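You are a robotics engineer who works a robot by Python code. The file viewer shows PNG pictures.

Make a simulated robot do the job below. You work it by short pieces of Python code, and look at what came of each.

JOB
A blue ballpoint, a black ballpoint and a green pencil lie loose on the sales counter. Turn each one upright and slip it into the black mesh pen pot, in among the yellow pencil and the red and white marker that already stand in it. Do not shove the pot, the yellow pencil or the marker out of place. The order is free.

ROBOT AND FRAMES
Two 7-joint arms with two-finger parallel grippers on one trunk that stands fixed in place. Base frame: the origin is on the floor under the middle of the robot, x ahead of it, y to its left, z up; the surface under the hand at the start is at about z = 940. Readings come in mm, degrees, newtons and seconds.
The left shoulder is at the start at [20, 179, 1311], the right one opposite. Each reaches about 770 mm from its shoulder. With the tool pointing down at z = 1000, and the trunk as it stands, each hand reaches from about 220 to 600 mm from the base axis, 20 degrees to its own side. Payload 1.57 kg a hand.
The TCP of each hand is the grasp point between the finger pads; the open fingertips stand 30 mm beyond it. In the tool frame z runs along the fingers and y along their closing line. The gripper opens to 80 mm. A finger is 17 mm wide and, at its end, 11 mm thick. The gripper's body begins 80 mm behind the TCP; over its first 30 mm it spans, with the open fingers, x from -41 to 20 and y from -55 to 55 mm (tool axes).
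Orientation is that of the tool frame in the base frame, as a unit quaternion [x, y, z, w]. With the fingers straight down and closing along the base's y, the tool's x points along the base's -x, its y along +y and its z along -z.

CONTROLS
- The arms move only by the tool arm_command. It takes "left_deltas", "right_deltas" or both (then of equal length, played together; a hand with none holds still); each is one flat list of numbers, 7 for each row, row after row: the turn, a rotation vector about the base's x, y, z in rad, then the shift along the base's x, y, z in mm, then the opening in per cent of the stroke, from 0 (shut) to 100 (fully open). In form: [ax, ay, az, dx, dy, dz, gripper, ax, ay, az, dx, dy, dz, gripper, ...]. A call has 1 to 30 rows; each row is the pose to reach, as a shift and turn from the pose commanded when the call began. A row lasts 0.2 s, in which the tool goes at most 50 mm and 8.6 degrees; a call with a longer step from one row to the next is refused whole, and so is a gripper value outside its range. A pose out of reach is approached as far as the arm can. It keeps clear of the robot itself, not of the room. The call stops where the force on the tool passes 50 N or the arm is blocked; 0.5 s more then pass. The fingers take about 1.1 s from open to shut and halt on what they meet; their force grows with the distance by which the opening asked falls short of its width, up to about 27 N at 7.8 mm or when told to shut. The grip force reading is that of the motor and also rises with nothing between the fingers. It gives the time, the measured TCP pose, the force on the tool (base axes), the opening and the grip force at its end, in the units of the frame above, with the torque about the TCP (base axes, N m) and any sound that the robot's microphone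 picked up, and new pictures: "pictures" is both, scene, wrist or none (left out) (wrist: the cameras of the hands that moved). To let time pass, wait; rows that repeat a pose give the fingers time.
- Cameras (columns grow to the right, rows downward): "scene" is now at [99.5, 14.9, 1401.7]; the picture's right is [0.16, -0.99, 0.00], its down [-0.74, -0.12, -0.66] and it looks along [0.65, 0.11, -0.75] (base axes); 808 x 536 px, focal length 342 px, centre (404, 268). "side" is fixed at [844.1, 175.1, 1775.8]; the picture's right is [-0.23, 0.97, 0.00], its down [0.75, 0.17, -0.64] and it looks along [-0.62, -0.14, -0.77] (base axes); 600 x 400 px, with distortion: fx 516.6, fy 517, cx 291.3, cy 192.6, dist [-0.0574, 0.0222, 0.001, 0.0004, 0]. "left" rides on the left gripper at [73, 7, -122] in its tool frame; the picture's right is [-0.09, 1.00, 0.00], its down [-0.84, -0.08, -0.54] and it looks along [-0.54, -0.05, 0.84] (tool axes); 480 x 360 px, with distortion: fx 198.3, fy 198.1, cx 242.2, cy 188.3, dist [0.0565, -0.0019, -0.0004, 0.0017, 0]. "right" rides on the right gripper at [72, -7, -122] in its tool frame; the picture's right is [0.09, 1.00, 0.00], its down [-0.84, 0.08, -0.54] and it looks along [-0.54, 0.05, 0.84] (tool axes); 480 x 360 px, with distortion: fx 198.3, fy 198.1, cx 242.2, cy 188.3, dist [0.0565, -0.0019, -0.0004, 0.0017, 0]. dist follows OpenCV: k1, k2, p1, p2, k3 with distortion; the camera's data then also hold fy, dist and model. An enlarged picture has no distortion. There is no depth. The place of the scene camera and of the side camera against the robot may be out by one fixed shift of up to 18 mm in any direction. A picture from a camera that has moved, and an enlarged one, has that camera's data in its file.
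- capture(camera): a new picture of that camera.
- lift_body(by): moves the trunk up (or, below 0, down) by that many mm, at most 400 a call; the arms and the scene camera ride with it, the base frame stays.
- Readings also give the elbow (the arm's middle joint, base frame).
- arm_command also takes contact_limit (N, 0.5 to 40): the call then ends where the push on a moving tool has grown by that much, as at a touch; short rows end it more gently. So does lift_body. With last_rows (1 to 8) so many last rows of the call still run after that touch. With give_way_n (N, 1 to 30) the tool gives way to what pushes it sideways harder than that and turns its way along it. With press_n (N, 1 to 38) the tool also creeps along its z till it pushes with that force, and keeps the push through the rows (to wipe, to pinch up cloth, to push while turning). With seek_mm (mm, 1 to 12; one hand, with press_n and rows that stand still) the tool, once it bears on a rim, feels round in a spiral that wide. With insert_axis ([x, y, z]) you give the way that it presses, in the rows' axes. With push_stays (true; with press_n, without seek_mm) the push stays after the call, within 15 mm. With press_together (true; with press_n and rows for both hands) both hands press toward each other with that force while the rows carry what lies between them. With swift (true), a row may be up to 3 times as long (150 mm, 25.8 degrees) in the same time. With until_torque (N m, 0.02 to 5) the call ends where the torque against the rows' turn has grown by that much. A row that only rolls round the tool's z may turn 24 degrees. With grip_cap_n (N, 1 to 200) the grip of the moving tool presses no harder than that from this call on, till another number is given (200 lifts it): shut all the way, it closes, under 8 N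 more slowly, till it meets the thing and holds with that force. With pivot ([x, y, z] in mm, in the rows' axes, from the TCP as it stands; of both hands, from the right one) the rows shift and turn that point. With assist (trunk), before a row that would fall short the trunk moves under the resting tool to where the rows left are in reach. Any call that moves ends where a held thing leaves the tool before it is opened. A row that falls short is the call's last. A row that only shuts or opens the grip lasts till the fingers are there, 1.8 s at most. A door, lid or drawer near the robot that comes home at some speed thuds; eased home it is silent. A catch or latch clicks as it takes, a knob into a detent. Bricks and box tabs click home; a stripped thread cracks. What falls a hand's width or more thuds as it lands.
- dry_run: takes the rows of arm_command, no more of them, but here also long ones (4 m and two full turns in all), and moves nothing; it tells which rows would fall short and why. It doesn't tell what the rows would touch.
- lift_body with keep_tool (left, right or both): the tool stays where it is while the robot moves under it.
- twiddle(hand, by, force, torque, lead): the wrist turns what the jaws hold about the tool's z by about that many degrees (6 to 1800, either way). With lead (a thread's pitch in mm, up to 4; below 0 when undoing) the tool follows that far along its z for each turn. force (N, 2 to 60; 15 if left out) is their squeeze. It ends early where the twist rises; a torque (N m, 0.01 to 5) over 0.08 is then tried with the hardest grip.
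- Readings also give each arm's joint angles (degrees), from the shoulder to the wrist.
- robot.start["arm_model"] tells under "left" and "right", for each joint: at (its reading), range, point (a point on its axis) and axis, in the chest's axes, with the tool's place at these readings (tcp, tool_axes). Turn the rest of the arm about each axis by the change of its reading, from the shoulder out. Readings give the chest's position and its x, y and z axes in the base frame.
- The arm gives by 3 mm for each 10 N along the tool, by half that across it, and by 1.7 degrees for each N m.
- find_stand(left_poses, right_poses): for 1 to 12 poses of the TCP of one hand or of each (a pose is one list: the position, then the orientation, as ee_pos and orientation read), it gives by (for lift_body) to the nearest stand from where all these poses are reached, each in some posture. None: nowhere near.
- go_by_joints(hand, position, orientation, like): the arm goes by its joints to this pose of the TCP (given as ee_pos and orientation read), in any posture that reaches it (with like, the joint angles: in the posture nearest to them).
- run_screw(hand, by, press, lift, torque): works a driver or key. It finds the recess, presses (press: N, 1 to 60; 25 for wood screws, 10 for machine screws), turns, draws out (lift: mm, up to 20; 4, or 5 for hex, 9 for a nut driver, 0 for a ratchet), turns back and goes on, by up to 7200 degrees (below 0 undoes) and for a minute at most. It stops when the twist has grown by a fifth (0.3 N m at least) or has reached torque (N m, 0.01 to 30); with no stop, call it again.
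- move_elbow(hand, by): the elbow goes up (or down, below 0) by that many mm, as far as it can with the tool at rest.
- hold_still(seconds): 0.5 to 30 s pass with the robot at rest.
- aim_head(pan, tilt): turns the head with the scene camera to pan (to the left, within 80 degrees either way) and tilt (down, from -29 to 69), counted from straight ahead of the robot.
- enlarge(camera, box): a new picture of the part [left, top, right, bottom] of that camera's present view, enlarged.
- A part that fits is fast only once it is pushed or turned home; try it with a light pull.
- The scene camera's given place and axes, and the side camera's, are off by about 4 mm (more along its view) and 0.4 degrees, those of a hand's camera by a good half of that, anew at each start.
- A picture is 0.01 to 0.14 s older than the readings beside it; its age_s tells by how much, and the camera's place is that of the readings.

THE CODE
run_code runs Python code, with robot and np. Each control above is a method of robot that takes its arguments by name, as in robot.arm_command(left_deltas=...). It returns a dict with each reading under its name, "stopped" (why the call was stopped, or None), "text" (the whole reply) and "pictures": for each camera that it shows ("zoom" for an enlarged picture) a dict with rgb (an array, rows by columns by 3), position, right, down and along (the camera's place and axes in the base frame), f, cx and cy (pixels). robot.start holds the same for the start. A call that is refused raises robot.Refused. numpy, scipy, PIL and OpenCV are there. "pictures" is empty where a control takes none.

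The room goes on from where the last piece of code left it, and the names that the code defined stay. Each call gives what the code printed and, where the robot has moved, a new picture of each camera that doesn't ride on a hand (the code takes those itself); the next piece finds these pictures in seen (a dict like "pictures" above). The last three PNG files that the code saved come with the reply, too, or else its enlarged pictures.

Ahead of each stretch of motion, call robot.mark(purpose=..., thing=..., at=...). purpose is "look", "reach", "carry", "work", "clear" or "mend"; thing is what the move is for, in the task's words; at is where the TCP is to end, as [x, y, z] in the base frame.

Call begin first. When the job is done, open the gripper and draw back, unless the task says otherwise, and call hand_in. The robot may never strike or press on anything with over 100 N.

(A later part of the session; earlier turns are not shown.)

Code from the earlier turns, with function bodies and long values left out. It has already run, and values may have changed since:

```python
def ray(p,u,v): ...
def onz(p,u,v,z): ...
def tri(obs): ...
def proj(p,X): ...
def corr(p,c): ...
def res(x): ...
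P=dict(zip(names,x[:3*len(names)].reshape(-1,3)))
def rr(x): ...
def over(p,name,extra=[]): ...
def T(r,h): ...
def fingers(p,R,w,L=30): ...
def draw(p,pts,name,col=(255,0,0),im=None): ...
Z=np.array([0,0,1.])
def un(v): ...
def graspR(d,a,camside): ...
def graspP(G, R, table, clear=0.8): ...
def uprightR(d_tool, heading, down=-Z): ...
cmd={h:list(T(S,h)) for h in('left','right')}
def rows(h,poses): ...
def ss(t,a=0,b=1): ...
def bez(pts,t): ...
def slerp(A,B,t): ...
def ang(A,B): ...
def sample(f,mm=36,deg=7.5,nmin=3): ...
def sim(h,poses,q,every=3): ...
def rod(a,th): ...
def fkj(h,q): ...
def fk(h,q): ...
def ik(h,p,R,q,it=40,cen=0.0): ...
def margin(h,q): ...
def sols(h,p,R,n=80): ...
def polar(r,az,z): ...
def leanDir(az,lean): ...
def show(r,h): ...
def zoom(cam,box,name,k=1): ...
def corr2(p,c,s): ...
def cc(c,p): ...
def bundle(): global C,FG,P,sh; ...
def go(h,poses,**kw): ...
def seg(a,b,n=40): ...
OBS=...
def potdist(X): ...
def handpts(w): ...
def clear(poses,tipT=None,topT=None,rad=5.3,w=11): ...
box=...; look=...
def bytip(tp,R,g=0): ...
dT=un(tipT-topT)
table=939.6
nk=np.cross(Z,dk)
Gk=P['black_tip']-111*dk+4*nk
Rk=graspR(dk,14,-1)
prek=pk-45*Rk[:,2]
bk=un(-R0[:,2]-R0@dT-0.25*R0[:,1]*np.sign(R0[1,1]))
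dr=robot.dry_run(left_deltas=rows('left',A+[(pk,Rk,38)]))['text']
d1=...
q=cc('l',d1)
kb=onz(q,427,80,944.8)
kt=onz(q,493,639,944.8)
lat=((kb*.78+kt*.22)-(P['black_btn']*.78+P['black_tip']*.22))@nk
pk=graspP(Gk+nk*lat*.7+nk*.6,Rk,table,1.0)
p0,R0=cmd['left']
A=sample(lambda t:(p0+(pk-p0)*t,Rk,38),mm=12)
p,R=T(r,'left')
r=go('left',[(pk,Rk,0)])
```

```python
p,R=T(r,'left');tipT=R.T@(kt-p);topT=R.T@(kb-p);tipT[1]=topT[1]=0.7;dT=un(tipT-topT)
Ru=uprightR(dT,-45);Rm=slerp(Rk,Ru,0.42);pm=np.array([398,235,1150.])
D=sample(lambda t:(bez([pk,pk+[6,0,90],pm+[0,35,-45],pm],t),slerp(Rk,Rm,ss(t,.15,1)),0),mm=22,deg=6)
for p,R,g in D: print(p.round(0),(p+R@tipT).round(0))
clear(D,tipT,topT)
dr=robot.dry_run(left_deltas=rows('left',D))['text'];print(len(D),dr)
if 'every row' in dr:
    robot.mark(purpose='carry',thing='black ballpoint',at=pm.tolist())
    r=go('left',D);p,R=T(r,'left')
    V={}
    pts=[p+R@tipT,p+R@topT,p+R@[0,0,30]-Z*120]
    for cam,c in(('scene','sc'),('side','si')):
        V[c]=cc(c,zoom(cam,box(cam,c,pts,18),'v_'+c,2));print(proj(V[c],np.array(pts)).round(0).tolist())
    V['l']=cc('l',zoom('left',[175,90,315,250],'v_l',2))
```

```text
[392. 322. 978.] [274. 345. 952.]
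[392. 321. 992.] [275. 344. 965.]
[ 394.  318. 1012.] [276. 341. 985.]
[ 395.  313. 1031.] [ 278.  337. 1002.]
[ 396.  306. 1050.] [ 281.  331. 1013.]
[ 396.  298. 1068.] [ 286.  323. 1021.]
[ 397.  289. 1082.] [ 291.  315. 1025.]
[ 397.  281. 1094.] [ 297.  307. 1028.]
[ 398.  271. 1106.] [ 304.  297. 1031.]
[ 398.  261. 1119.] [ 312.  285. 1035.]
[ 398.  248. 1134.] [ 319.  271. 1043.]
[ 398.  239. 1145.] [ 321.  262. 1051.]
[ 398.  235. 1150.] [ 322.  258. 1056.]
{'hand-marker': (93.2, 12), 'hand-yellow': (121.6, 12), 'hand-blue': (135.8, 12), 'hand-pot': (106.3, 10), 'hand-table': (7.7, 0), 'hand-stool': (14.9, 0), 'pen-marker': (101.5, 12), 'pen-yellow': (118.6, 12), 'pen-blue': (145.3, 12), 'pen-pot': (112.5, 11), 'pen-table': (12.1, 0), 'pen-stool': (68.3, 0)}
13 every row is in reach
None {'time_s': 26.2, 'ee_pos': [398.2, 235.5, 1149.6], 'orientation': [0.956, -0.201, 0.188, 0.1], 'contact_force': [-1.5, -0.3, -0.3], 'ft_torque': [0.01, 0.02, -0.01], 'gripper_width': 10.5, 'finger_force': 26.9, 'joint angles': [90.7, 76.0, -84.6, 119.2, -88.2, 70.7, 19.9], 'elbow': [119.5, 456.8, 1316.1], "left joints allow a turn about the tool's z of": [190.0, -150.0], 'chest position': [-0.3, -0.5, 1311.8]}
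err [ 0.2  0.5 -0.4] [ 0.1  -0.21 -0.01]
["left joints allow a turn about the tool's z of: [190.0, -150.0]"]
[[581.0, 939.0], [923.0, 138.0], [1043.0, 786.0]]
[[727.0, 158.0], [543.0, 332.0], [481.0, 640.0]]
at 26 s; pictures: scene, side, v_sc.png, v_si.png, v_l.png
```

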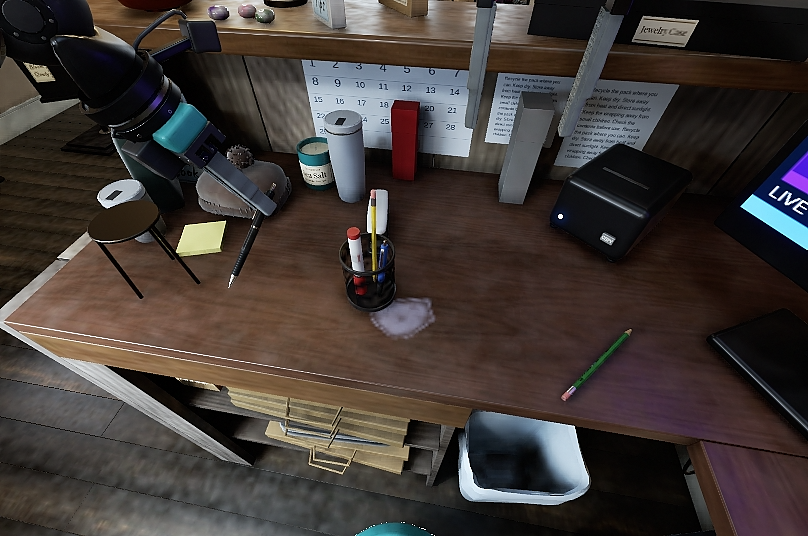

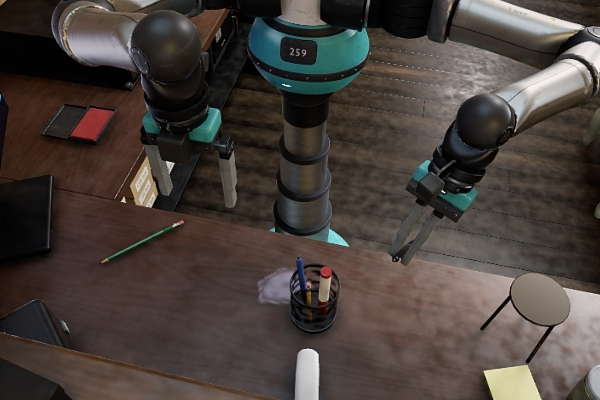

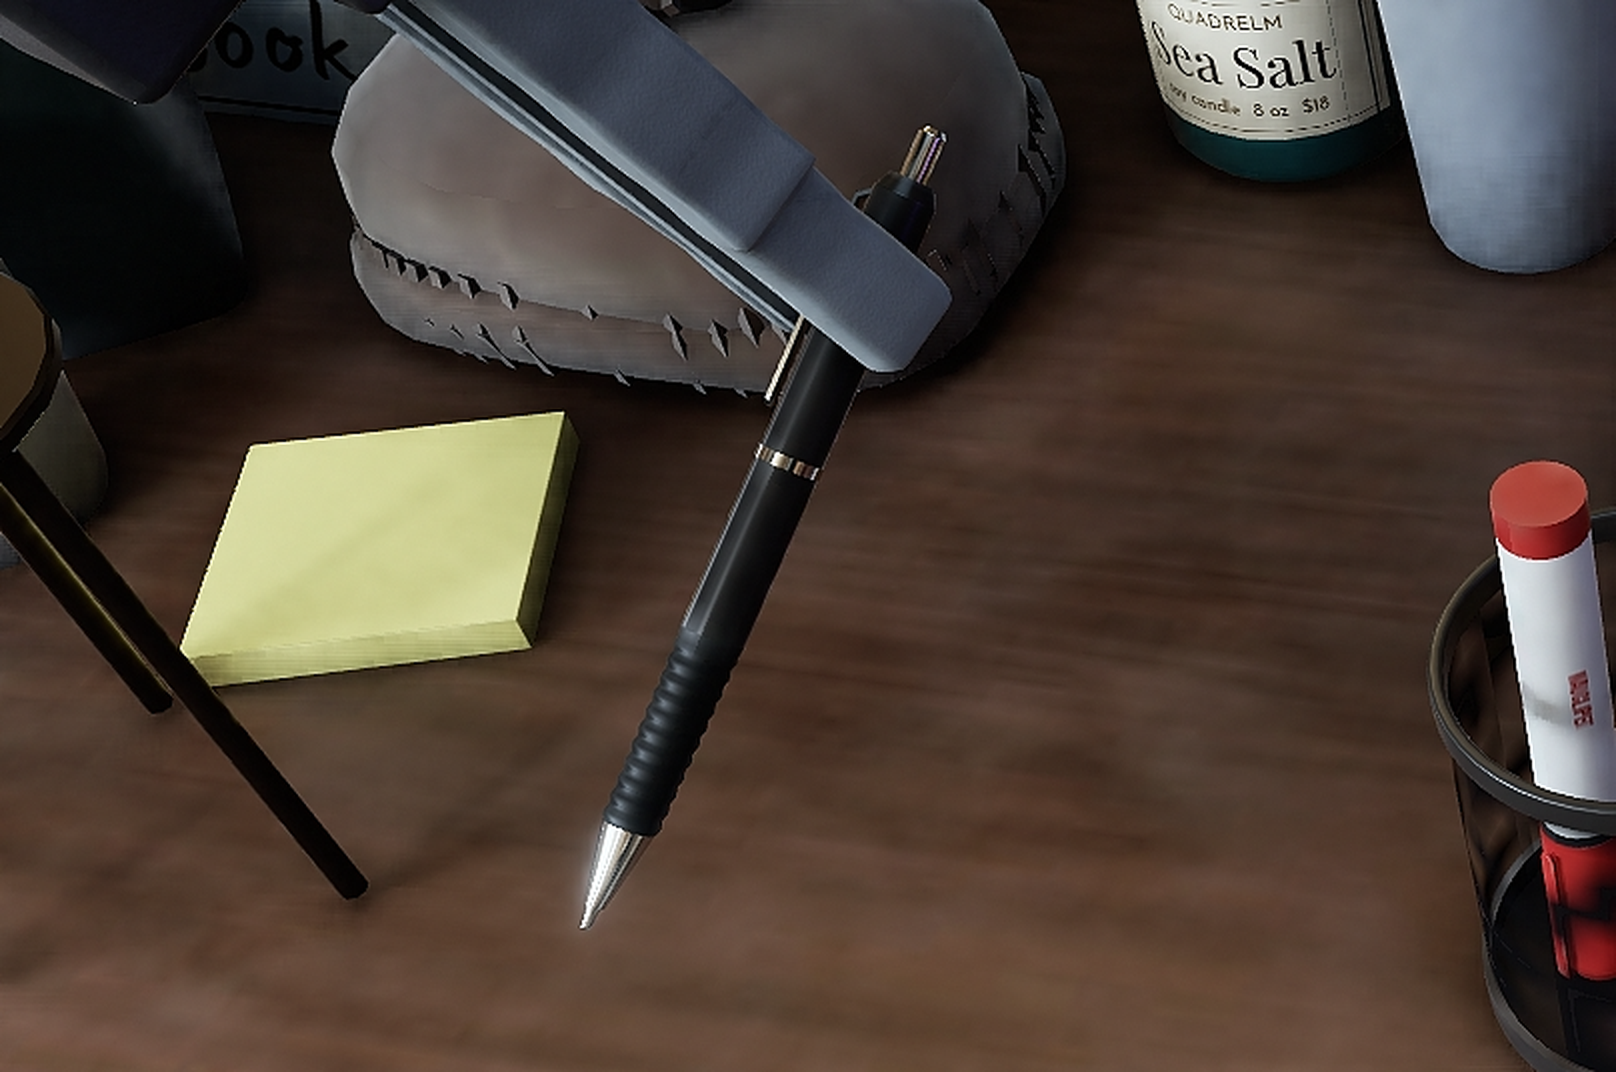

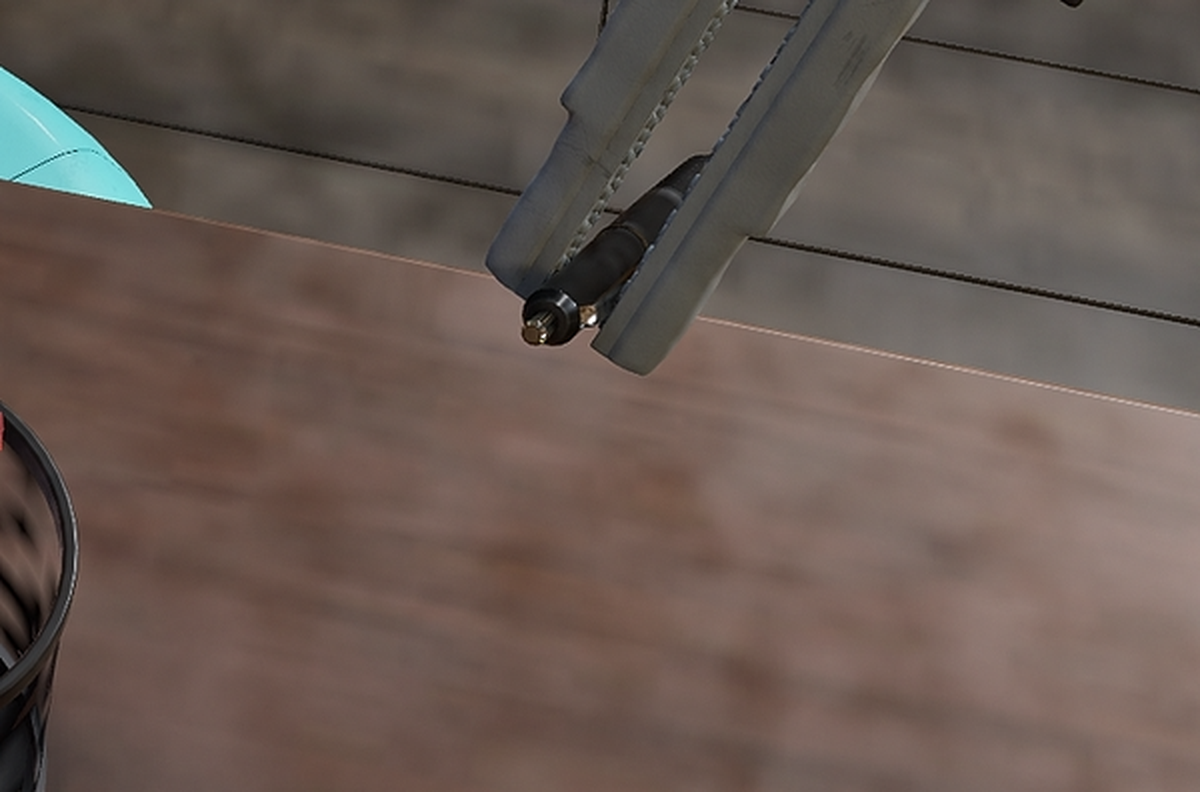

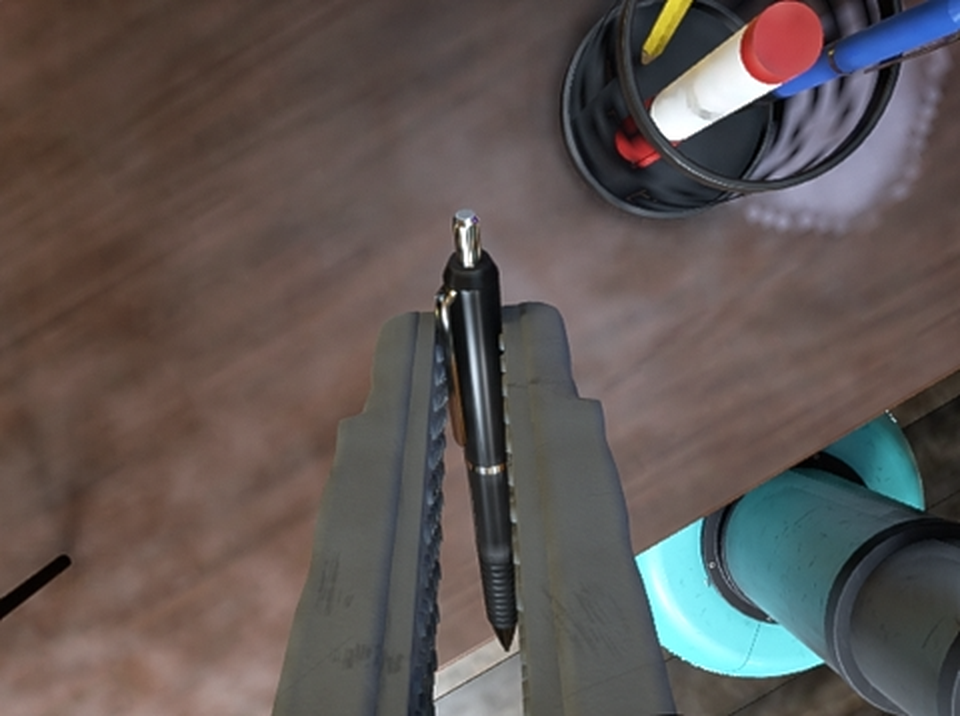

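```python
tip,e=tri([(V['sc'],582,929),(V['l'],507,654)]);print(tip,e)
btn,e=tri([(V['sc'],935,130),(V['si'],533,335),(V['l'],465,215)]);print(btn,e)
p,R=T(r,'left');tipT=R.T@(tip-p);topT=R.T@(btn-p);dT=un(tipT-topT);print(tipT,topT,np.linalg.norm(tip-btn))
p0,R0=cmd['left'];q0=np.array(r['left_joint angles'])
def planK(h1,h2,az=188):
    Ru=uprightR(dT,h1);tu=polar(22,az,1050);pu=tu-Ru@tipT
    D=sample(lambda t:(bez([p0,p0+[-5,-40,35],pu+[-25,5,35],pu],t),slerp(R0,Ru,ss(t,-.3,.92)*1.0) if False else slerp(R0,Ru,min(1,t/.9)),0),mm=25,deg=7.5)
    Rf=uprightR(dT,h2,leanDir(az,7.5));tf=polar(18.5,az,943.5)
    E=sample(lambda t:bytip(tu+(tf-tu)*t,slerp(Ru,Rf,t*t)),mm=15)
    return D,E
for h1,h2 in((-42,-30),(-52,-52),(-65,-62)):
    D,E=planK(h1,h2);print('---',h1,h2,len(D),len(E));clear(D,tipT,topT);clear(E,tipT,topT);clear(E[-1:],w=21)
    sim('left',D+E,q0,2);print(robot.dry_run(left_deltas=rows('left',D+E))['text'])
```

```text
[ 321.82  255.78 1059.74] [0.4, 0.4]
[ 427.78  217.32 1143.27] [0.7, 1.6, 1.9]
[-107.76    3.61   51.9 ] [28.87  3.13 20.05] 140.2994106738291
--- -42 -30 10 10
{'hand-marker': (67.2, 9), 'hand-yellow': (62.0, 9), 'hand-blue': (66.5, 9), 'hand-pot': (112.1, 0), 'hand-table': (182.0, 0), 'hand-stool': (148.5, 0), 'pen-marker': (11.1, 9), 'pen-yellow': (46.8, 9), 'pen-blue': (16.6, 9), 'pen-pot': (16.3, 9), 'pen-table': (110.4, 9), 'pen-stool': (154.7, 0)}
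{'hand-marker': (1.2, 6), 'hand-yellow': (48.9, 4), 'hand-blue': (16.6, 6), 'hand-pot': (7.2, 9), 'hand-table': (81.8, 9), 'hand-stool': (153.5, 3), 'pen-marker': (8.4, 9), 'pen-yellow': (28.4, 9), 'pen-blue': (6.3, 9), 'pen-pot': (1.7, 9), 'pen-table': (3.9, 9), 'pen-stool': (284.5, 9)}
{'hand-marker': (4.3, 0), 'hand-yellow': (51.4, 0), 'hand-blue': (18.1, 0), 'hand-pot': (7.2, 0), 'hand-table': (81.8, 0), 'hand-stool': (181.7, 0)}
0 [ 397.  230. 1154.] [ 90.  77. -84. 121. -89.  68.  20.] elbow [ 112.  456. 1316.] 0.0
2 [ 392.  203. 1172.] [ 89.  82. -84. 129. -93.  56.  21.] elbow [  88.  463. 1314.] 0.0
4 [ 385.  170. 1184.] [  85.   86.  -85.  138. -106.   40.   26.] elbow [  66.  468. 1311.] 0.0
6 [ 383.  143. 1185.] [  78.   88.  -90.  142. -136.   22.   44.] elbow [  59.  469. 1304.] 0.0
8 [ 389.  128. 1173.] [  13.   80.  -32.  139. -164.   14.   55.] elbow [  57.  463. 1254.] 0.1
10 [ 394.  126. 1162.] [  13.   78.  -33.  137. -163.   14.   52.] elbow [  59.  460. 1242.] 0.0
12 [ 393.  126. 1139.] [   4.   72.  -27.  135. -163.   14.   45.] elbow [  51.  452. 1214.] 0.0
14 [ 390.  125. 1111.] [  -6.   63.  -21.  134. -163.   14.   35.] elbow [  30.  435. 1171.] 0.0
16 [ 385.  123. 1084.] [ -15.   52.  -16.  132. -163.   15.   22.] elbow [  -2.  402. 1124.] 0.0
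18 [ 380.  121. 1061.] [ -20.   40.  -13.  129. -163.   13.   10.] elbow [ -33.  363. 1091.] 0.0
19 [ 378.  120. 1057.] [ -21.   38.  -13.  129. -163.   12.    7.] elbow [ -39.  354. 1085.] 0.0
every row is in reach
--- -52 -52 11 10
{'hand-marker': (67.3, 10), 'hand-yellow': (59.7, 10), 'hand-blue': (67.2, 10), 'hand-pot': (112.1, 0), 'hand-table': (181.5, 0), 'hand-stool': (147.4, 10), 'pen-marker': (11.1, 10), 'pen-yellow': (46.8, 10), 'pen-blue': (16.6, 10), 'pen-pot': (16.3, 10), 'pen-table': (110.4, 10), 'pen-stool': (154.0, 0)}
{'hand-marker': (0.6, 6), 'hand-yellow': (45.1, 6), 'hand-blue': (20.0, 6), 'hand-pot': (7.4, 9), 'hand-table': (84.3, 9), 'hand-stool': (124.3, 6), 'pen-marker': (8.4, 9), 'pen-yellow': (28.4, 9), 'pen-blue': (6.3, 9), 'pen-pot': (1.7, 9), 'pen-table': (3.9, 9), 'pen-stool': (284.5, 9)}
{'hand-marker': (0.1, 0), 'hand-yellow': (43.1, 0), 'hand-blue': (21.6, 0), 'hand-pot': (7.3, 0), 'hand-table': (84.3, 0), 'hand-stool': (126.5, 0)}
0 [ 397.  231. 1154.] [ 90.  77. -84. 120. -88.  69.  19.] elbow [ 113.  456. 1316.] 0.0
2 [ 393.  207. 1169.] [ 89.  81. -83. 127. -89.  58.  16.] elbow [  91.  463. 1314.] 0.0
4 [ 388.  179. 1182.] [ 86.  86. -84. 133. -92.  42.  13.] elbow [  69.  467. 1311.] 0.0
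6 [ 385.  153. 1186.] [ 81.  88. -88. 135. -96.  24.   6.] elbow [  59.  469. 1307.] 0.0
8 [ 389.  135. 1179.] [ 73.  86. -90. 133. -70.   5. -33.] elbow [  66.  467. 1298.] 0.2
10 [ 397.  129. 1167.] [ 43.  82. -63. 129. -42.   5. -66.] elbow [  73.  464. 1274.] 0.0
12 [ 397.  129. 1153.] [ 35.  81. -56. 128. -38.   5. -73.] elbow [  73.  462. 1263.] 0.0
14 [ 396.  129. 1126.] [ 20.  76. -45. 125. -35.   6. -83.] elbow [  68.  457. 1237.] 0.0
16 [ 393.  128. 1098.] [  8.  71. -36. 122. -34.   8. -91.] elbow [  58.  449. 1207.] 0.0
18 [ 389.  127. 1071.] [ -0.  65. -29. 119. -36.  12. -99.] elbow [  43.  436. 1175.] 0.0
20 [ 386.  127. 1058.] [  -4.   61.  -26.  117.  -36.   14. -103.] elbow [  34.  428. 1159.] 0.0
every row is in reach
--- -65 -62 12 10
{'hand-marker': (67.7, 11), 'hand-yellow': (57.5, 11), 'hand-blue': (68.3, 11), 'hand-pot': (112.1, 0), 'hand-table': (181.1, 0), 'hand-stool': (135.8, 11), 'pen-marker': (11.1, 11), 'pen-yellow': (46.8, 11), 'pen-blue': (16.6, 11), 'pen-pot': (16.3, 11), 'pen-table': (110.4, 11), 'pen-stool': (153.3, 0)}
{'hand-marker': (-0.1, 6), 'hand-yellow': (42.7, 6), 'hand-blue': (21.1, 7), 'hand-pot': (7.2, 9), 'hand-table': (86.1, 9), 'hand-stool': (110.1, 6), 'pen-marker': (8.4, 9), 'pen-yellow': (28.4, 9), 'pen-blue': (6.3, 9), 'pen-pot': (1.7, 9), 'pen-table': (3.9, 9), 'pen-stool': (284.5, 9)}
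{'hand-marker': (0.2, 0), 'hand-yellow': (40.2, 0), 'hand-blue': (23.0, 0), 'hand-pot': (7.3, 0), 'hand-table': (86.1, 0), 'hand-stool': (112.6, 0)}
0 [ 397.  231. 1153.] [ 90.  77. -84. 120. -88.  69.  19.] elbow [ 113.  456. 1316.] 0.0
2 [ 394.  211. 1168.] [ 89.  81. -83. 124. -85.  59.  12.] elbow [  94.  462. 1314.] 0.0
4 [ 391.  185. 1180.] [ 86.  84. -83. 127. -81.  46.   0.] elbow [  76.  466. 1311.] 0.0
6 [ 389.  162. 1186.] [ 82.  86. -85. 128. -70.  32. -19.] elbow [  69.  467. 1307.] 0.0
8 [ 391.  143. 1184.] [ 74.  84. -85. 124. -43.  23. -56.] elbow [  75.  466. 1299.] 0.0
10 [ 398.  133. 1173.] [ 63.  80. -80. 118. -17.  25. -91.] elbow [  91.  461. 1282.] 0.0
12 [ 403.  131. 1162.] [ 62.  79. -80. 117. -16.  25. -93.] elbow [  96.  459. 1277.] 0.0
14 [ 402.  131. 1139.] [  57.   77.  -79.  115.  -12.   25. -100.] elbow [  99.  457. 1267.] 0.0
16 [ 400.  131. 1112.] [  50.   76.  -76.  113.   -7.   24. -111.] elbow [  99.  454. 1254.] 0.0
18 [ 396.  130. 1085.] [  42.   74.  -73.  112.   -1.   24. -123.] elbow [  97.  451. 1238.] 0.0
20 [ 391.  129. 1063.] [  34.   72.  -68.  110.    3.   23. -134.] elbow [  92.  448. 1223.] 0.0
21 [ 390.  129. 1058.] [  32.   72.  -67.  110.    4.   23. -136.] elbow [  91.  447. 1219.] 0.0
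every row is in reach
at 26 s; pictures: scene, side
```

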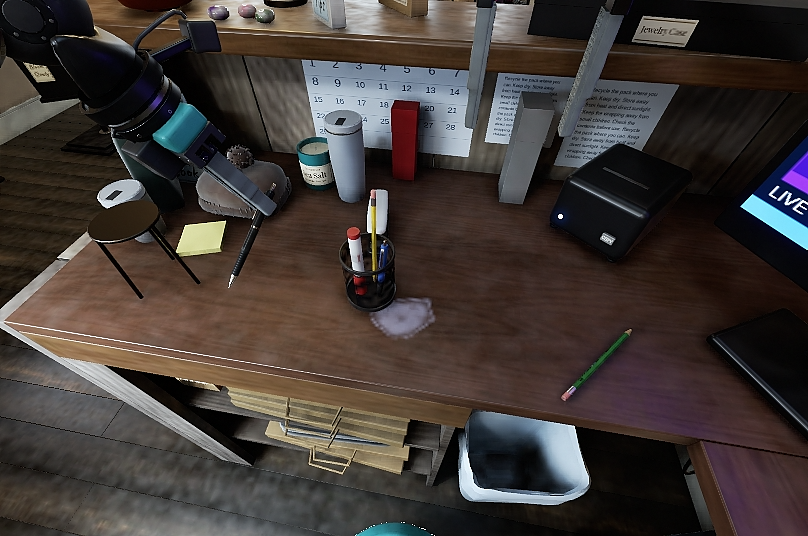

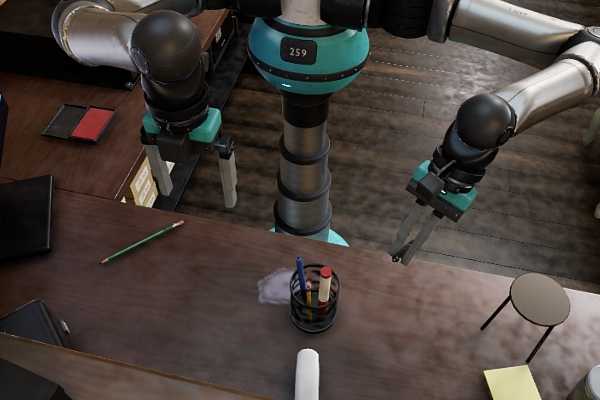

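```python
tipT[1]=topT[1]=0.7;dT=un(tipT-topT)
def planK(h1,h2,az):
    Ru=uprightR(dT,h1,leanDir(az,2));tu=polar(23,az,1052);pu=tu-Ru@tipT
    D=sample(lambda t:(bez([p0,p0+[-5,-35,35],pu+[-22,10,35],pu],t),slerp(R0,Ru,min(1,t/.92)),0),mm=25,deg=7.5)
    Rf=uprightR(dT,h2,leanDir(az,7.5));tf=polar(18.5,az,943.5)
    E=sample(lambda t:bytip(tu+(tf-tu)*[t*t,t*t,t],slerp(Ru,Rf,t)),mm=15)
    return D,E
D,E=planK(-63,-58,201);clear(D,tipT,topT);clear(E,tipT,topT);clear(E[-1:],w=19)
sim('left',D+E,q0,3)
dr=robot.dry_run(left_deltas=rows('left',D+E))['text'];print(len(D),dr)
if 'every row' in dr:
    robot.mark(purpose='carry',thing='black ballpoint',at=E[-1][0].round(1).tolist())
    r=go('left',D,grip_cap_n=8);p,R=T(r,'left');V=look([p+R@tipT,p+R@(tipT-82.2*dT),p+R@topT])
```

```text
{'hand-marker': (71.5, 10), 'hand-yellow': (62.8, 10), 'hand-blue': (68.3, 10), 'hand-pot': (112.4, 0), 'hand-table': (181.5, 0), 'hand-stool': (145.0, 10), 'pen-marker': (14.8, 10), 'pen-yellow': (47.0, 10), 'pen-blue': (11.7, 10), 'pen-pot': (17.0, 10), 'pen-table': (112.4, 10), 'pen-stool': (150.4, 0)}
{'hand-marker': (9.3, 6), 'hand-yellow': (44.4, 9), 'hand-blue': (14.1, 9), 'hand-pot': (7.1, 9), 'hand-table': (87.9, 9), 'hand-stool': (123.7, 6), 'pen-marker': (11.0, 9), 'pen-yellow': (27.7, 9), 'pen-blue': (2.5, 9), 'pen-pot': (1.7, 9), 'pen-table': (3.9, 9), 'pen-stool': (288.6, 9)}
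{'hand-marker': (6.1, 0), 'hand-yellow': (41.2, 0), 'hand-blue': (15.1, 0), 'hand-pot': (7.0, 0), 'hand-table': (87.9, 0), 'hand-stool': (125.7, 0)}
0 [ 397.  231. 1154.] [ 90.  77. -84. 120. -88.  69.  18.] elbow [ 112.  456. 1316.] 0.0
3 [ 391.  194. 1177.] [ 87.  84. -83. 127. -84.  50.   6.] elbow [  79.  465. 1313.] 0.0
6 [ 386.  152. 1187.] [ 81.  86. -86. 130. -71.  27. -21.] elbow [  66.  468. 1306.] 0.0
9 [ 392.  126. 1175.] [ 62.  81. -79. 122. -18.  20. -91.] elbow [  85.  462. 1283.] 0.0
12 [ 395.  122. 1155.] [ 57.  79. -78. 121. -14.  18. -99.] elbow [  90.  460. 1274.] 0.0
15 [ 391.  121. 1114.] [  43.   77.  -70.  120.   -4.   15. -118.] elbow [  88.  456. 1251.] 0.0
18 [ 388.  120. 1072.] [  28.   73.  -62.  116.    3.   15. -133.] elbow [  84.  449. 1221.] 0.0
20 [ 388.  120. 1059.] [  24.   71.  -59.  115.    4.   15. -137.] elbow [  81.  446. 1210.] 0.0
11 every row is in reach
None {'time_s': 28.8, 'ee_pos': [395.7, 122.8, 1168.8], 'orientation': [0.662, -0.416, 0.539, 0.314], 'contact_force': [0.5, 0.7, -0.3], 'ft_torque': [-0.01, -0.01, 0.0], 'gripper_width': 11.1, 'finger_force': 9.3, 'joint angles': [59.7, 80.2, -77.4, 122.0, -19.0, 19.2, -90.8], 'elbow': [90.4, 462.2, 1279.8], "left joints allow a turn about the tool's z of": [120.0, -310.0], 'chest position': [-0.4, -0.6, 1311.8]}
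err [-0.33 -0.22  0.21] [-0.12  0.07  0.2 ]
["left joints allow a turn about the tool's z of: [120.0, -310.0]"]
sc [[814.0, 632.0], [786.0, 348.0], [759.0, 87.0]]
si [[592.0, 365.0], [600.0, 205.0], [607.0, 75.0]]
r [[401.0, 296.0], [617.0, 357.0], [871.0, 428.0]]
at 29 s; pictures: scene, side, v_sc.png, v_si.png, v_r.png
```

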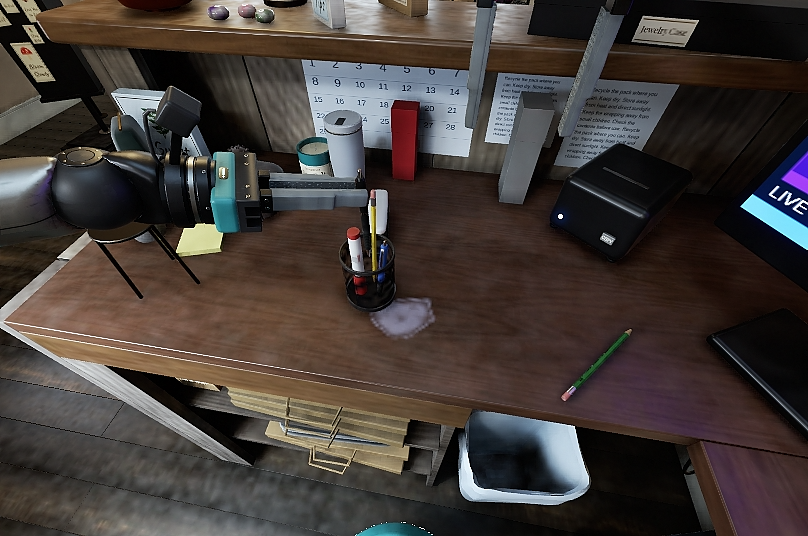

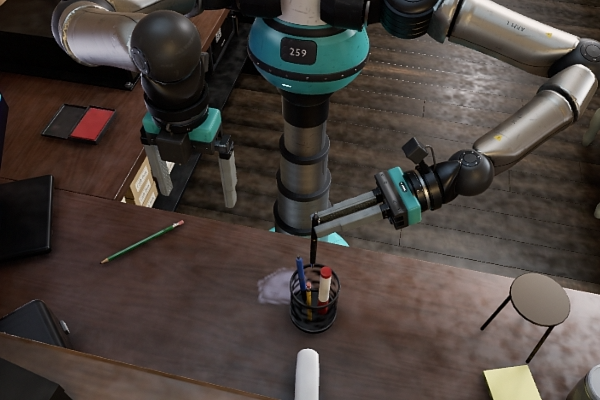

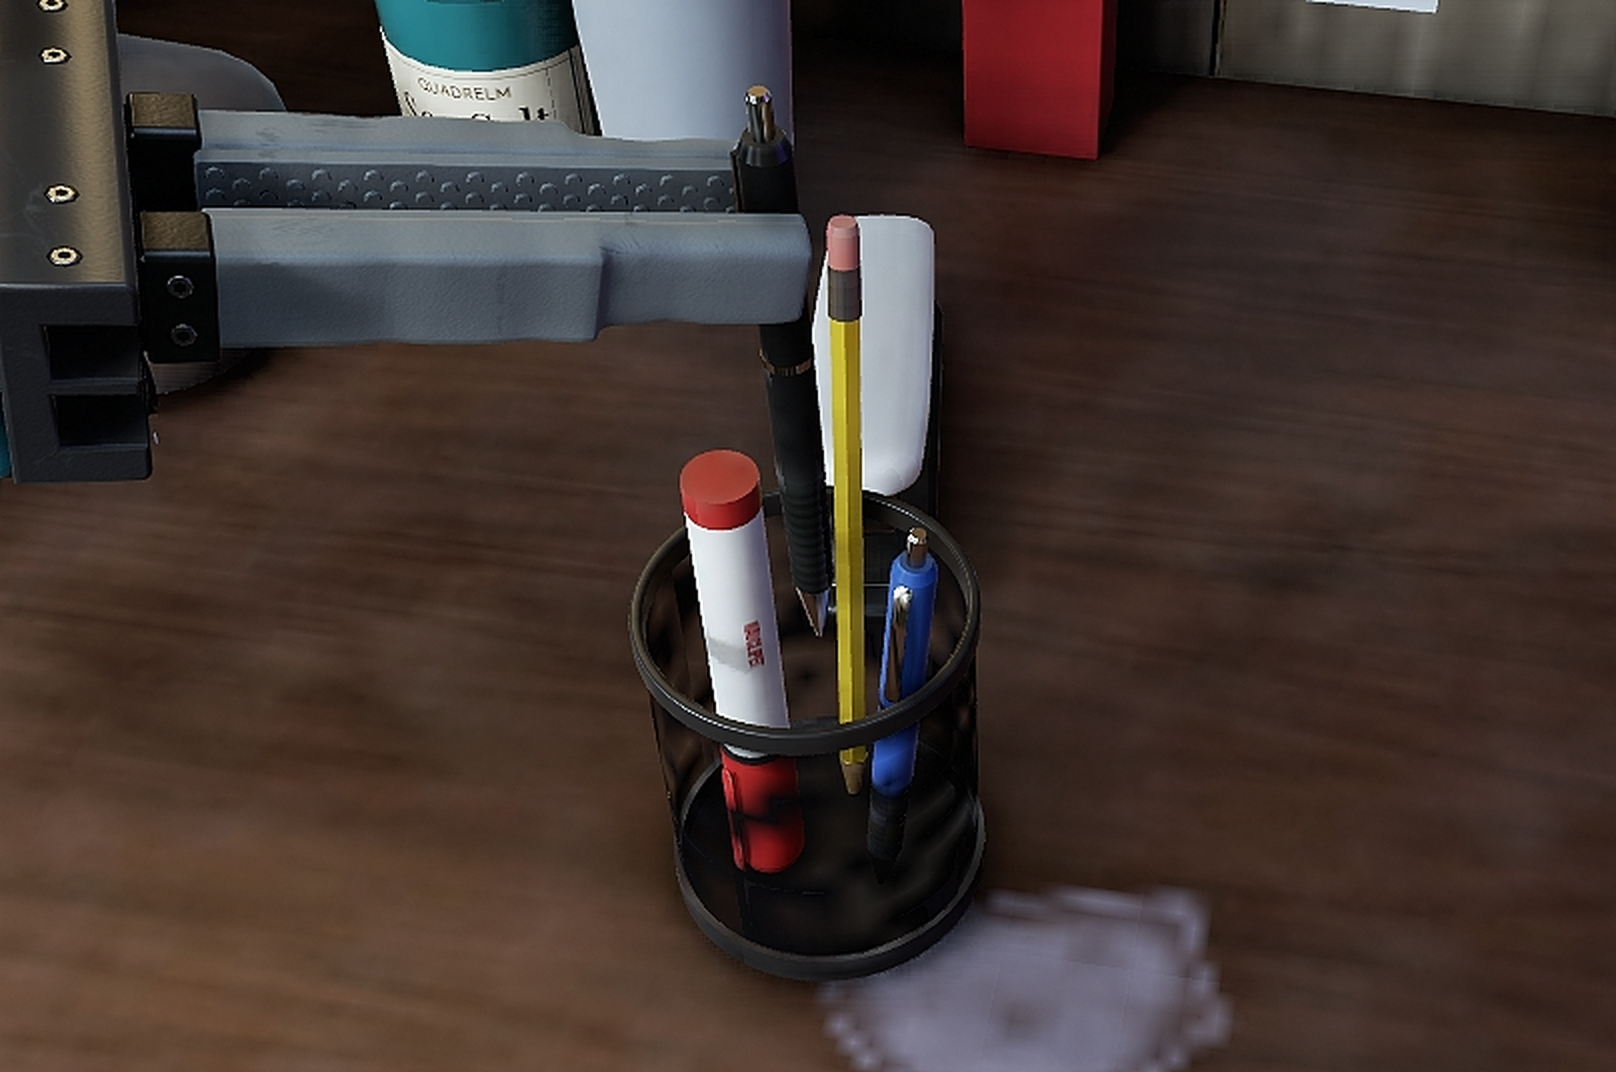

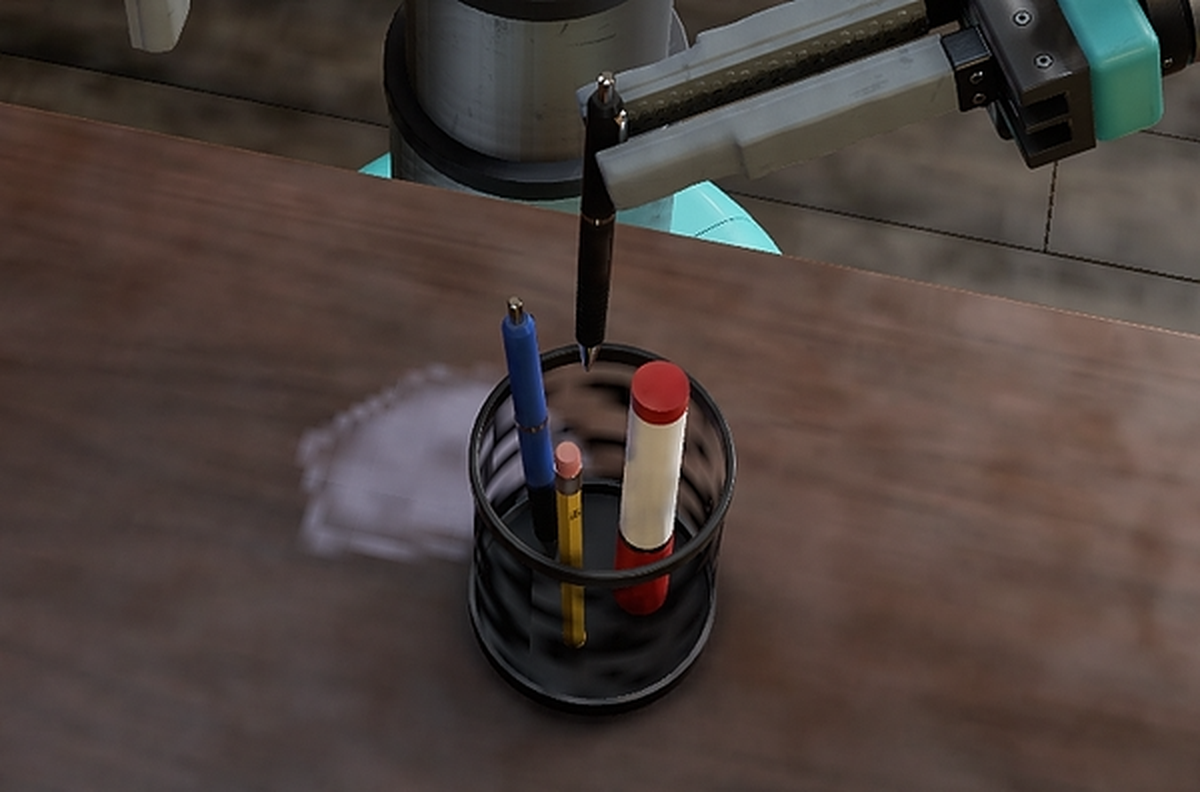

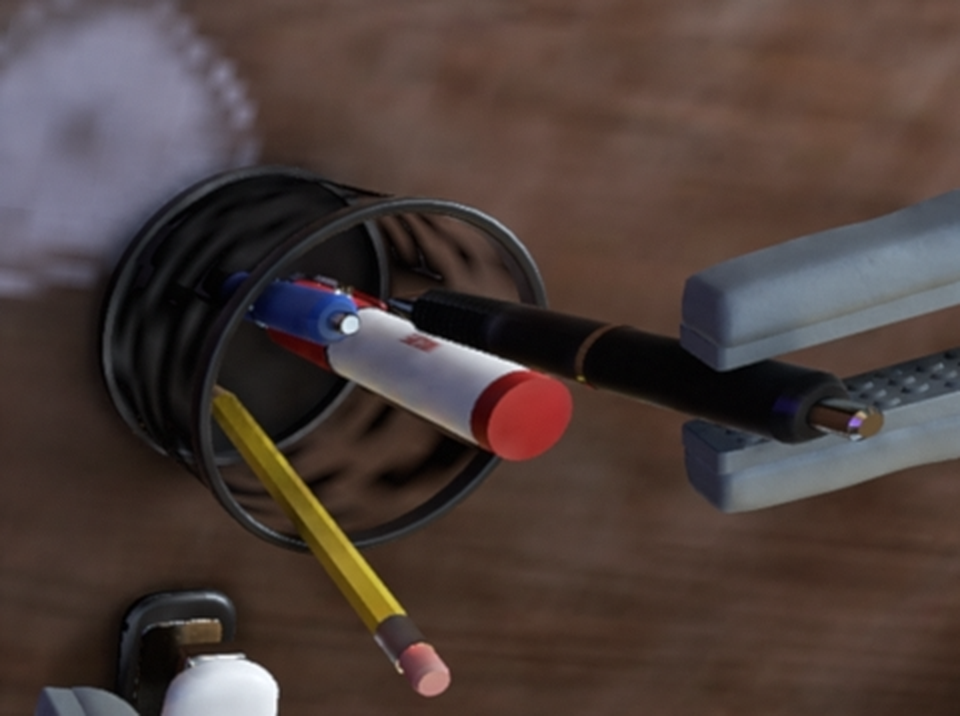

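```python
tip,e=tri([(V['sc'],820,637),(V['si'],587,371),(V['r'],387,301)]);print(tip,e)
btn,e=tri([(V['sc'],757,92),(V['si'],605,78),(V['r'],867,423)]);print(btn,e)
bt,e=tri([(V['sc'],918,534),(V['si'],515,303),(V['r'],349,324)]);print('blue top',bt,e)
bf=onz(V['sc'],882,884,942);print('blue tip',bf);OBS['blue']=(seg(bf+un(bt-bf)*8,bt,70),5.3)
p,R=T(r,'left');tipT=R.T@(tip-p);topT=R.T@(btn-p);dT=un(tipT-topT);print(tipT,topT,np.linalg.norm(tip-btn))
p0,R0=cmd['left'];tu=p0+R0@tipT
Rf=uprightR(dT,-58,leanDir(200,7.3));tf=polar(19,198,943.5)
E=sample(lambda t:bytip(tu+(tf-tu)*[t*t,t*t,t],slerp(R0,Rf,t)),mm=13)
clear(E,tipT,topT);clear(E[-1:],w=19)
dr=robot.dry_run(left_deltas=rows('left',E))['text'];print(len(E),dr)
if 'every row' in dr:
    robot.mark(purpose='carry',thing='black ballpoint',at=E[-1][0].round(1).tolist())
    r=go('left',E);p,R=T(r,'left');V=look([p+R@tipT,p+R@(tipT-82.2*dT),p+R@topT])
```

```text
[ 411.87   99.38 1049.6 ] [0.3, 0.2, 0.4]
[ 406.08   99.   1191.49] [0.4, 0.6, 0.3]
blue top [ 413.68   76.65 1083.27] [0.2, 0.1, 0.3]
blue tip [424.06  93.34 942.  ]
[-110.      0.22   54.01] [27.92  0.91 20.22] 142.008602935626
{'hand-marker': (9.4, 7), 'hand-yellow': (45.8, 10), 'hand-blue': (14.3, 10), 'hand-pot': (9.9, 10), 'hand-table': (92.2, 10), 'hand-stool': (123.5, 7), 'pen-marker': (10.8, 10), 'pen-yellow': (28.4, 10), 'pen-blue': (3.4, 9), 'pen-pot': (1.6, 10), 'pen-table': (3.9, 10), 'pen-stool': (287.8, 10)}
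{'hand-marker': (6.3, 0), 'hand-yellow': (42.6, 0), 'hand-blue': (15.4, 0), 'hand-pot': (9.8, 0), 'hand-table': (92.2, 0), 'hand-stool': (124.9, 0)}
11 every row is in reach
None {'time_s': 31.3, 'ee_pos': [387.7, 120.8, 1060.9], 'orientation': [0.661, -0.41, 0.57, 0.266], 'contact_force': [0.2, 0.5, 0.4], 'ft_torque': [-0.01, -0.03, 0.0], 'gripper_width': 11.1, 'finger_force': 9.8, 'joint angles': [23.1, 71.2, -57.1, 115.5, -0.9, 14.7, -130.9], 'elbow': [81.6, 448.9, 1210.8], "left joints allow a turn about the tool's z of": [100.0, -360.0], 'chest position': [-0.3, -0.5, 1311.8]}
err [ 0.74 -0.03 -0.73] [-0.19  0.14 -0.33]
["left joints allow a turn about the tool's z of: [100.0, -360.0]"]
sc [[858.0, 810.0], [831.0, 537.0], [805.0, 286.0]]
si [[580.0, 467.0], [586.0, 267.0], [590.0, 104.0]]
r [[379.0, 233.0], [522.0, 233.0], [675.0, 232.0]]
at 31 s; pictures: scene, side, v_sc.png, v_si.png, v_r.png
```

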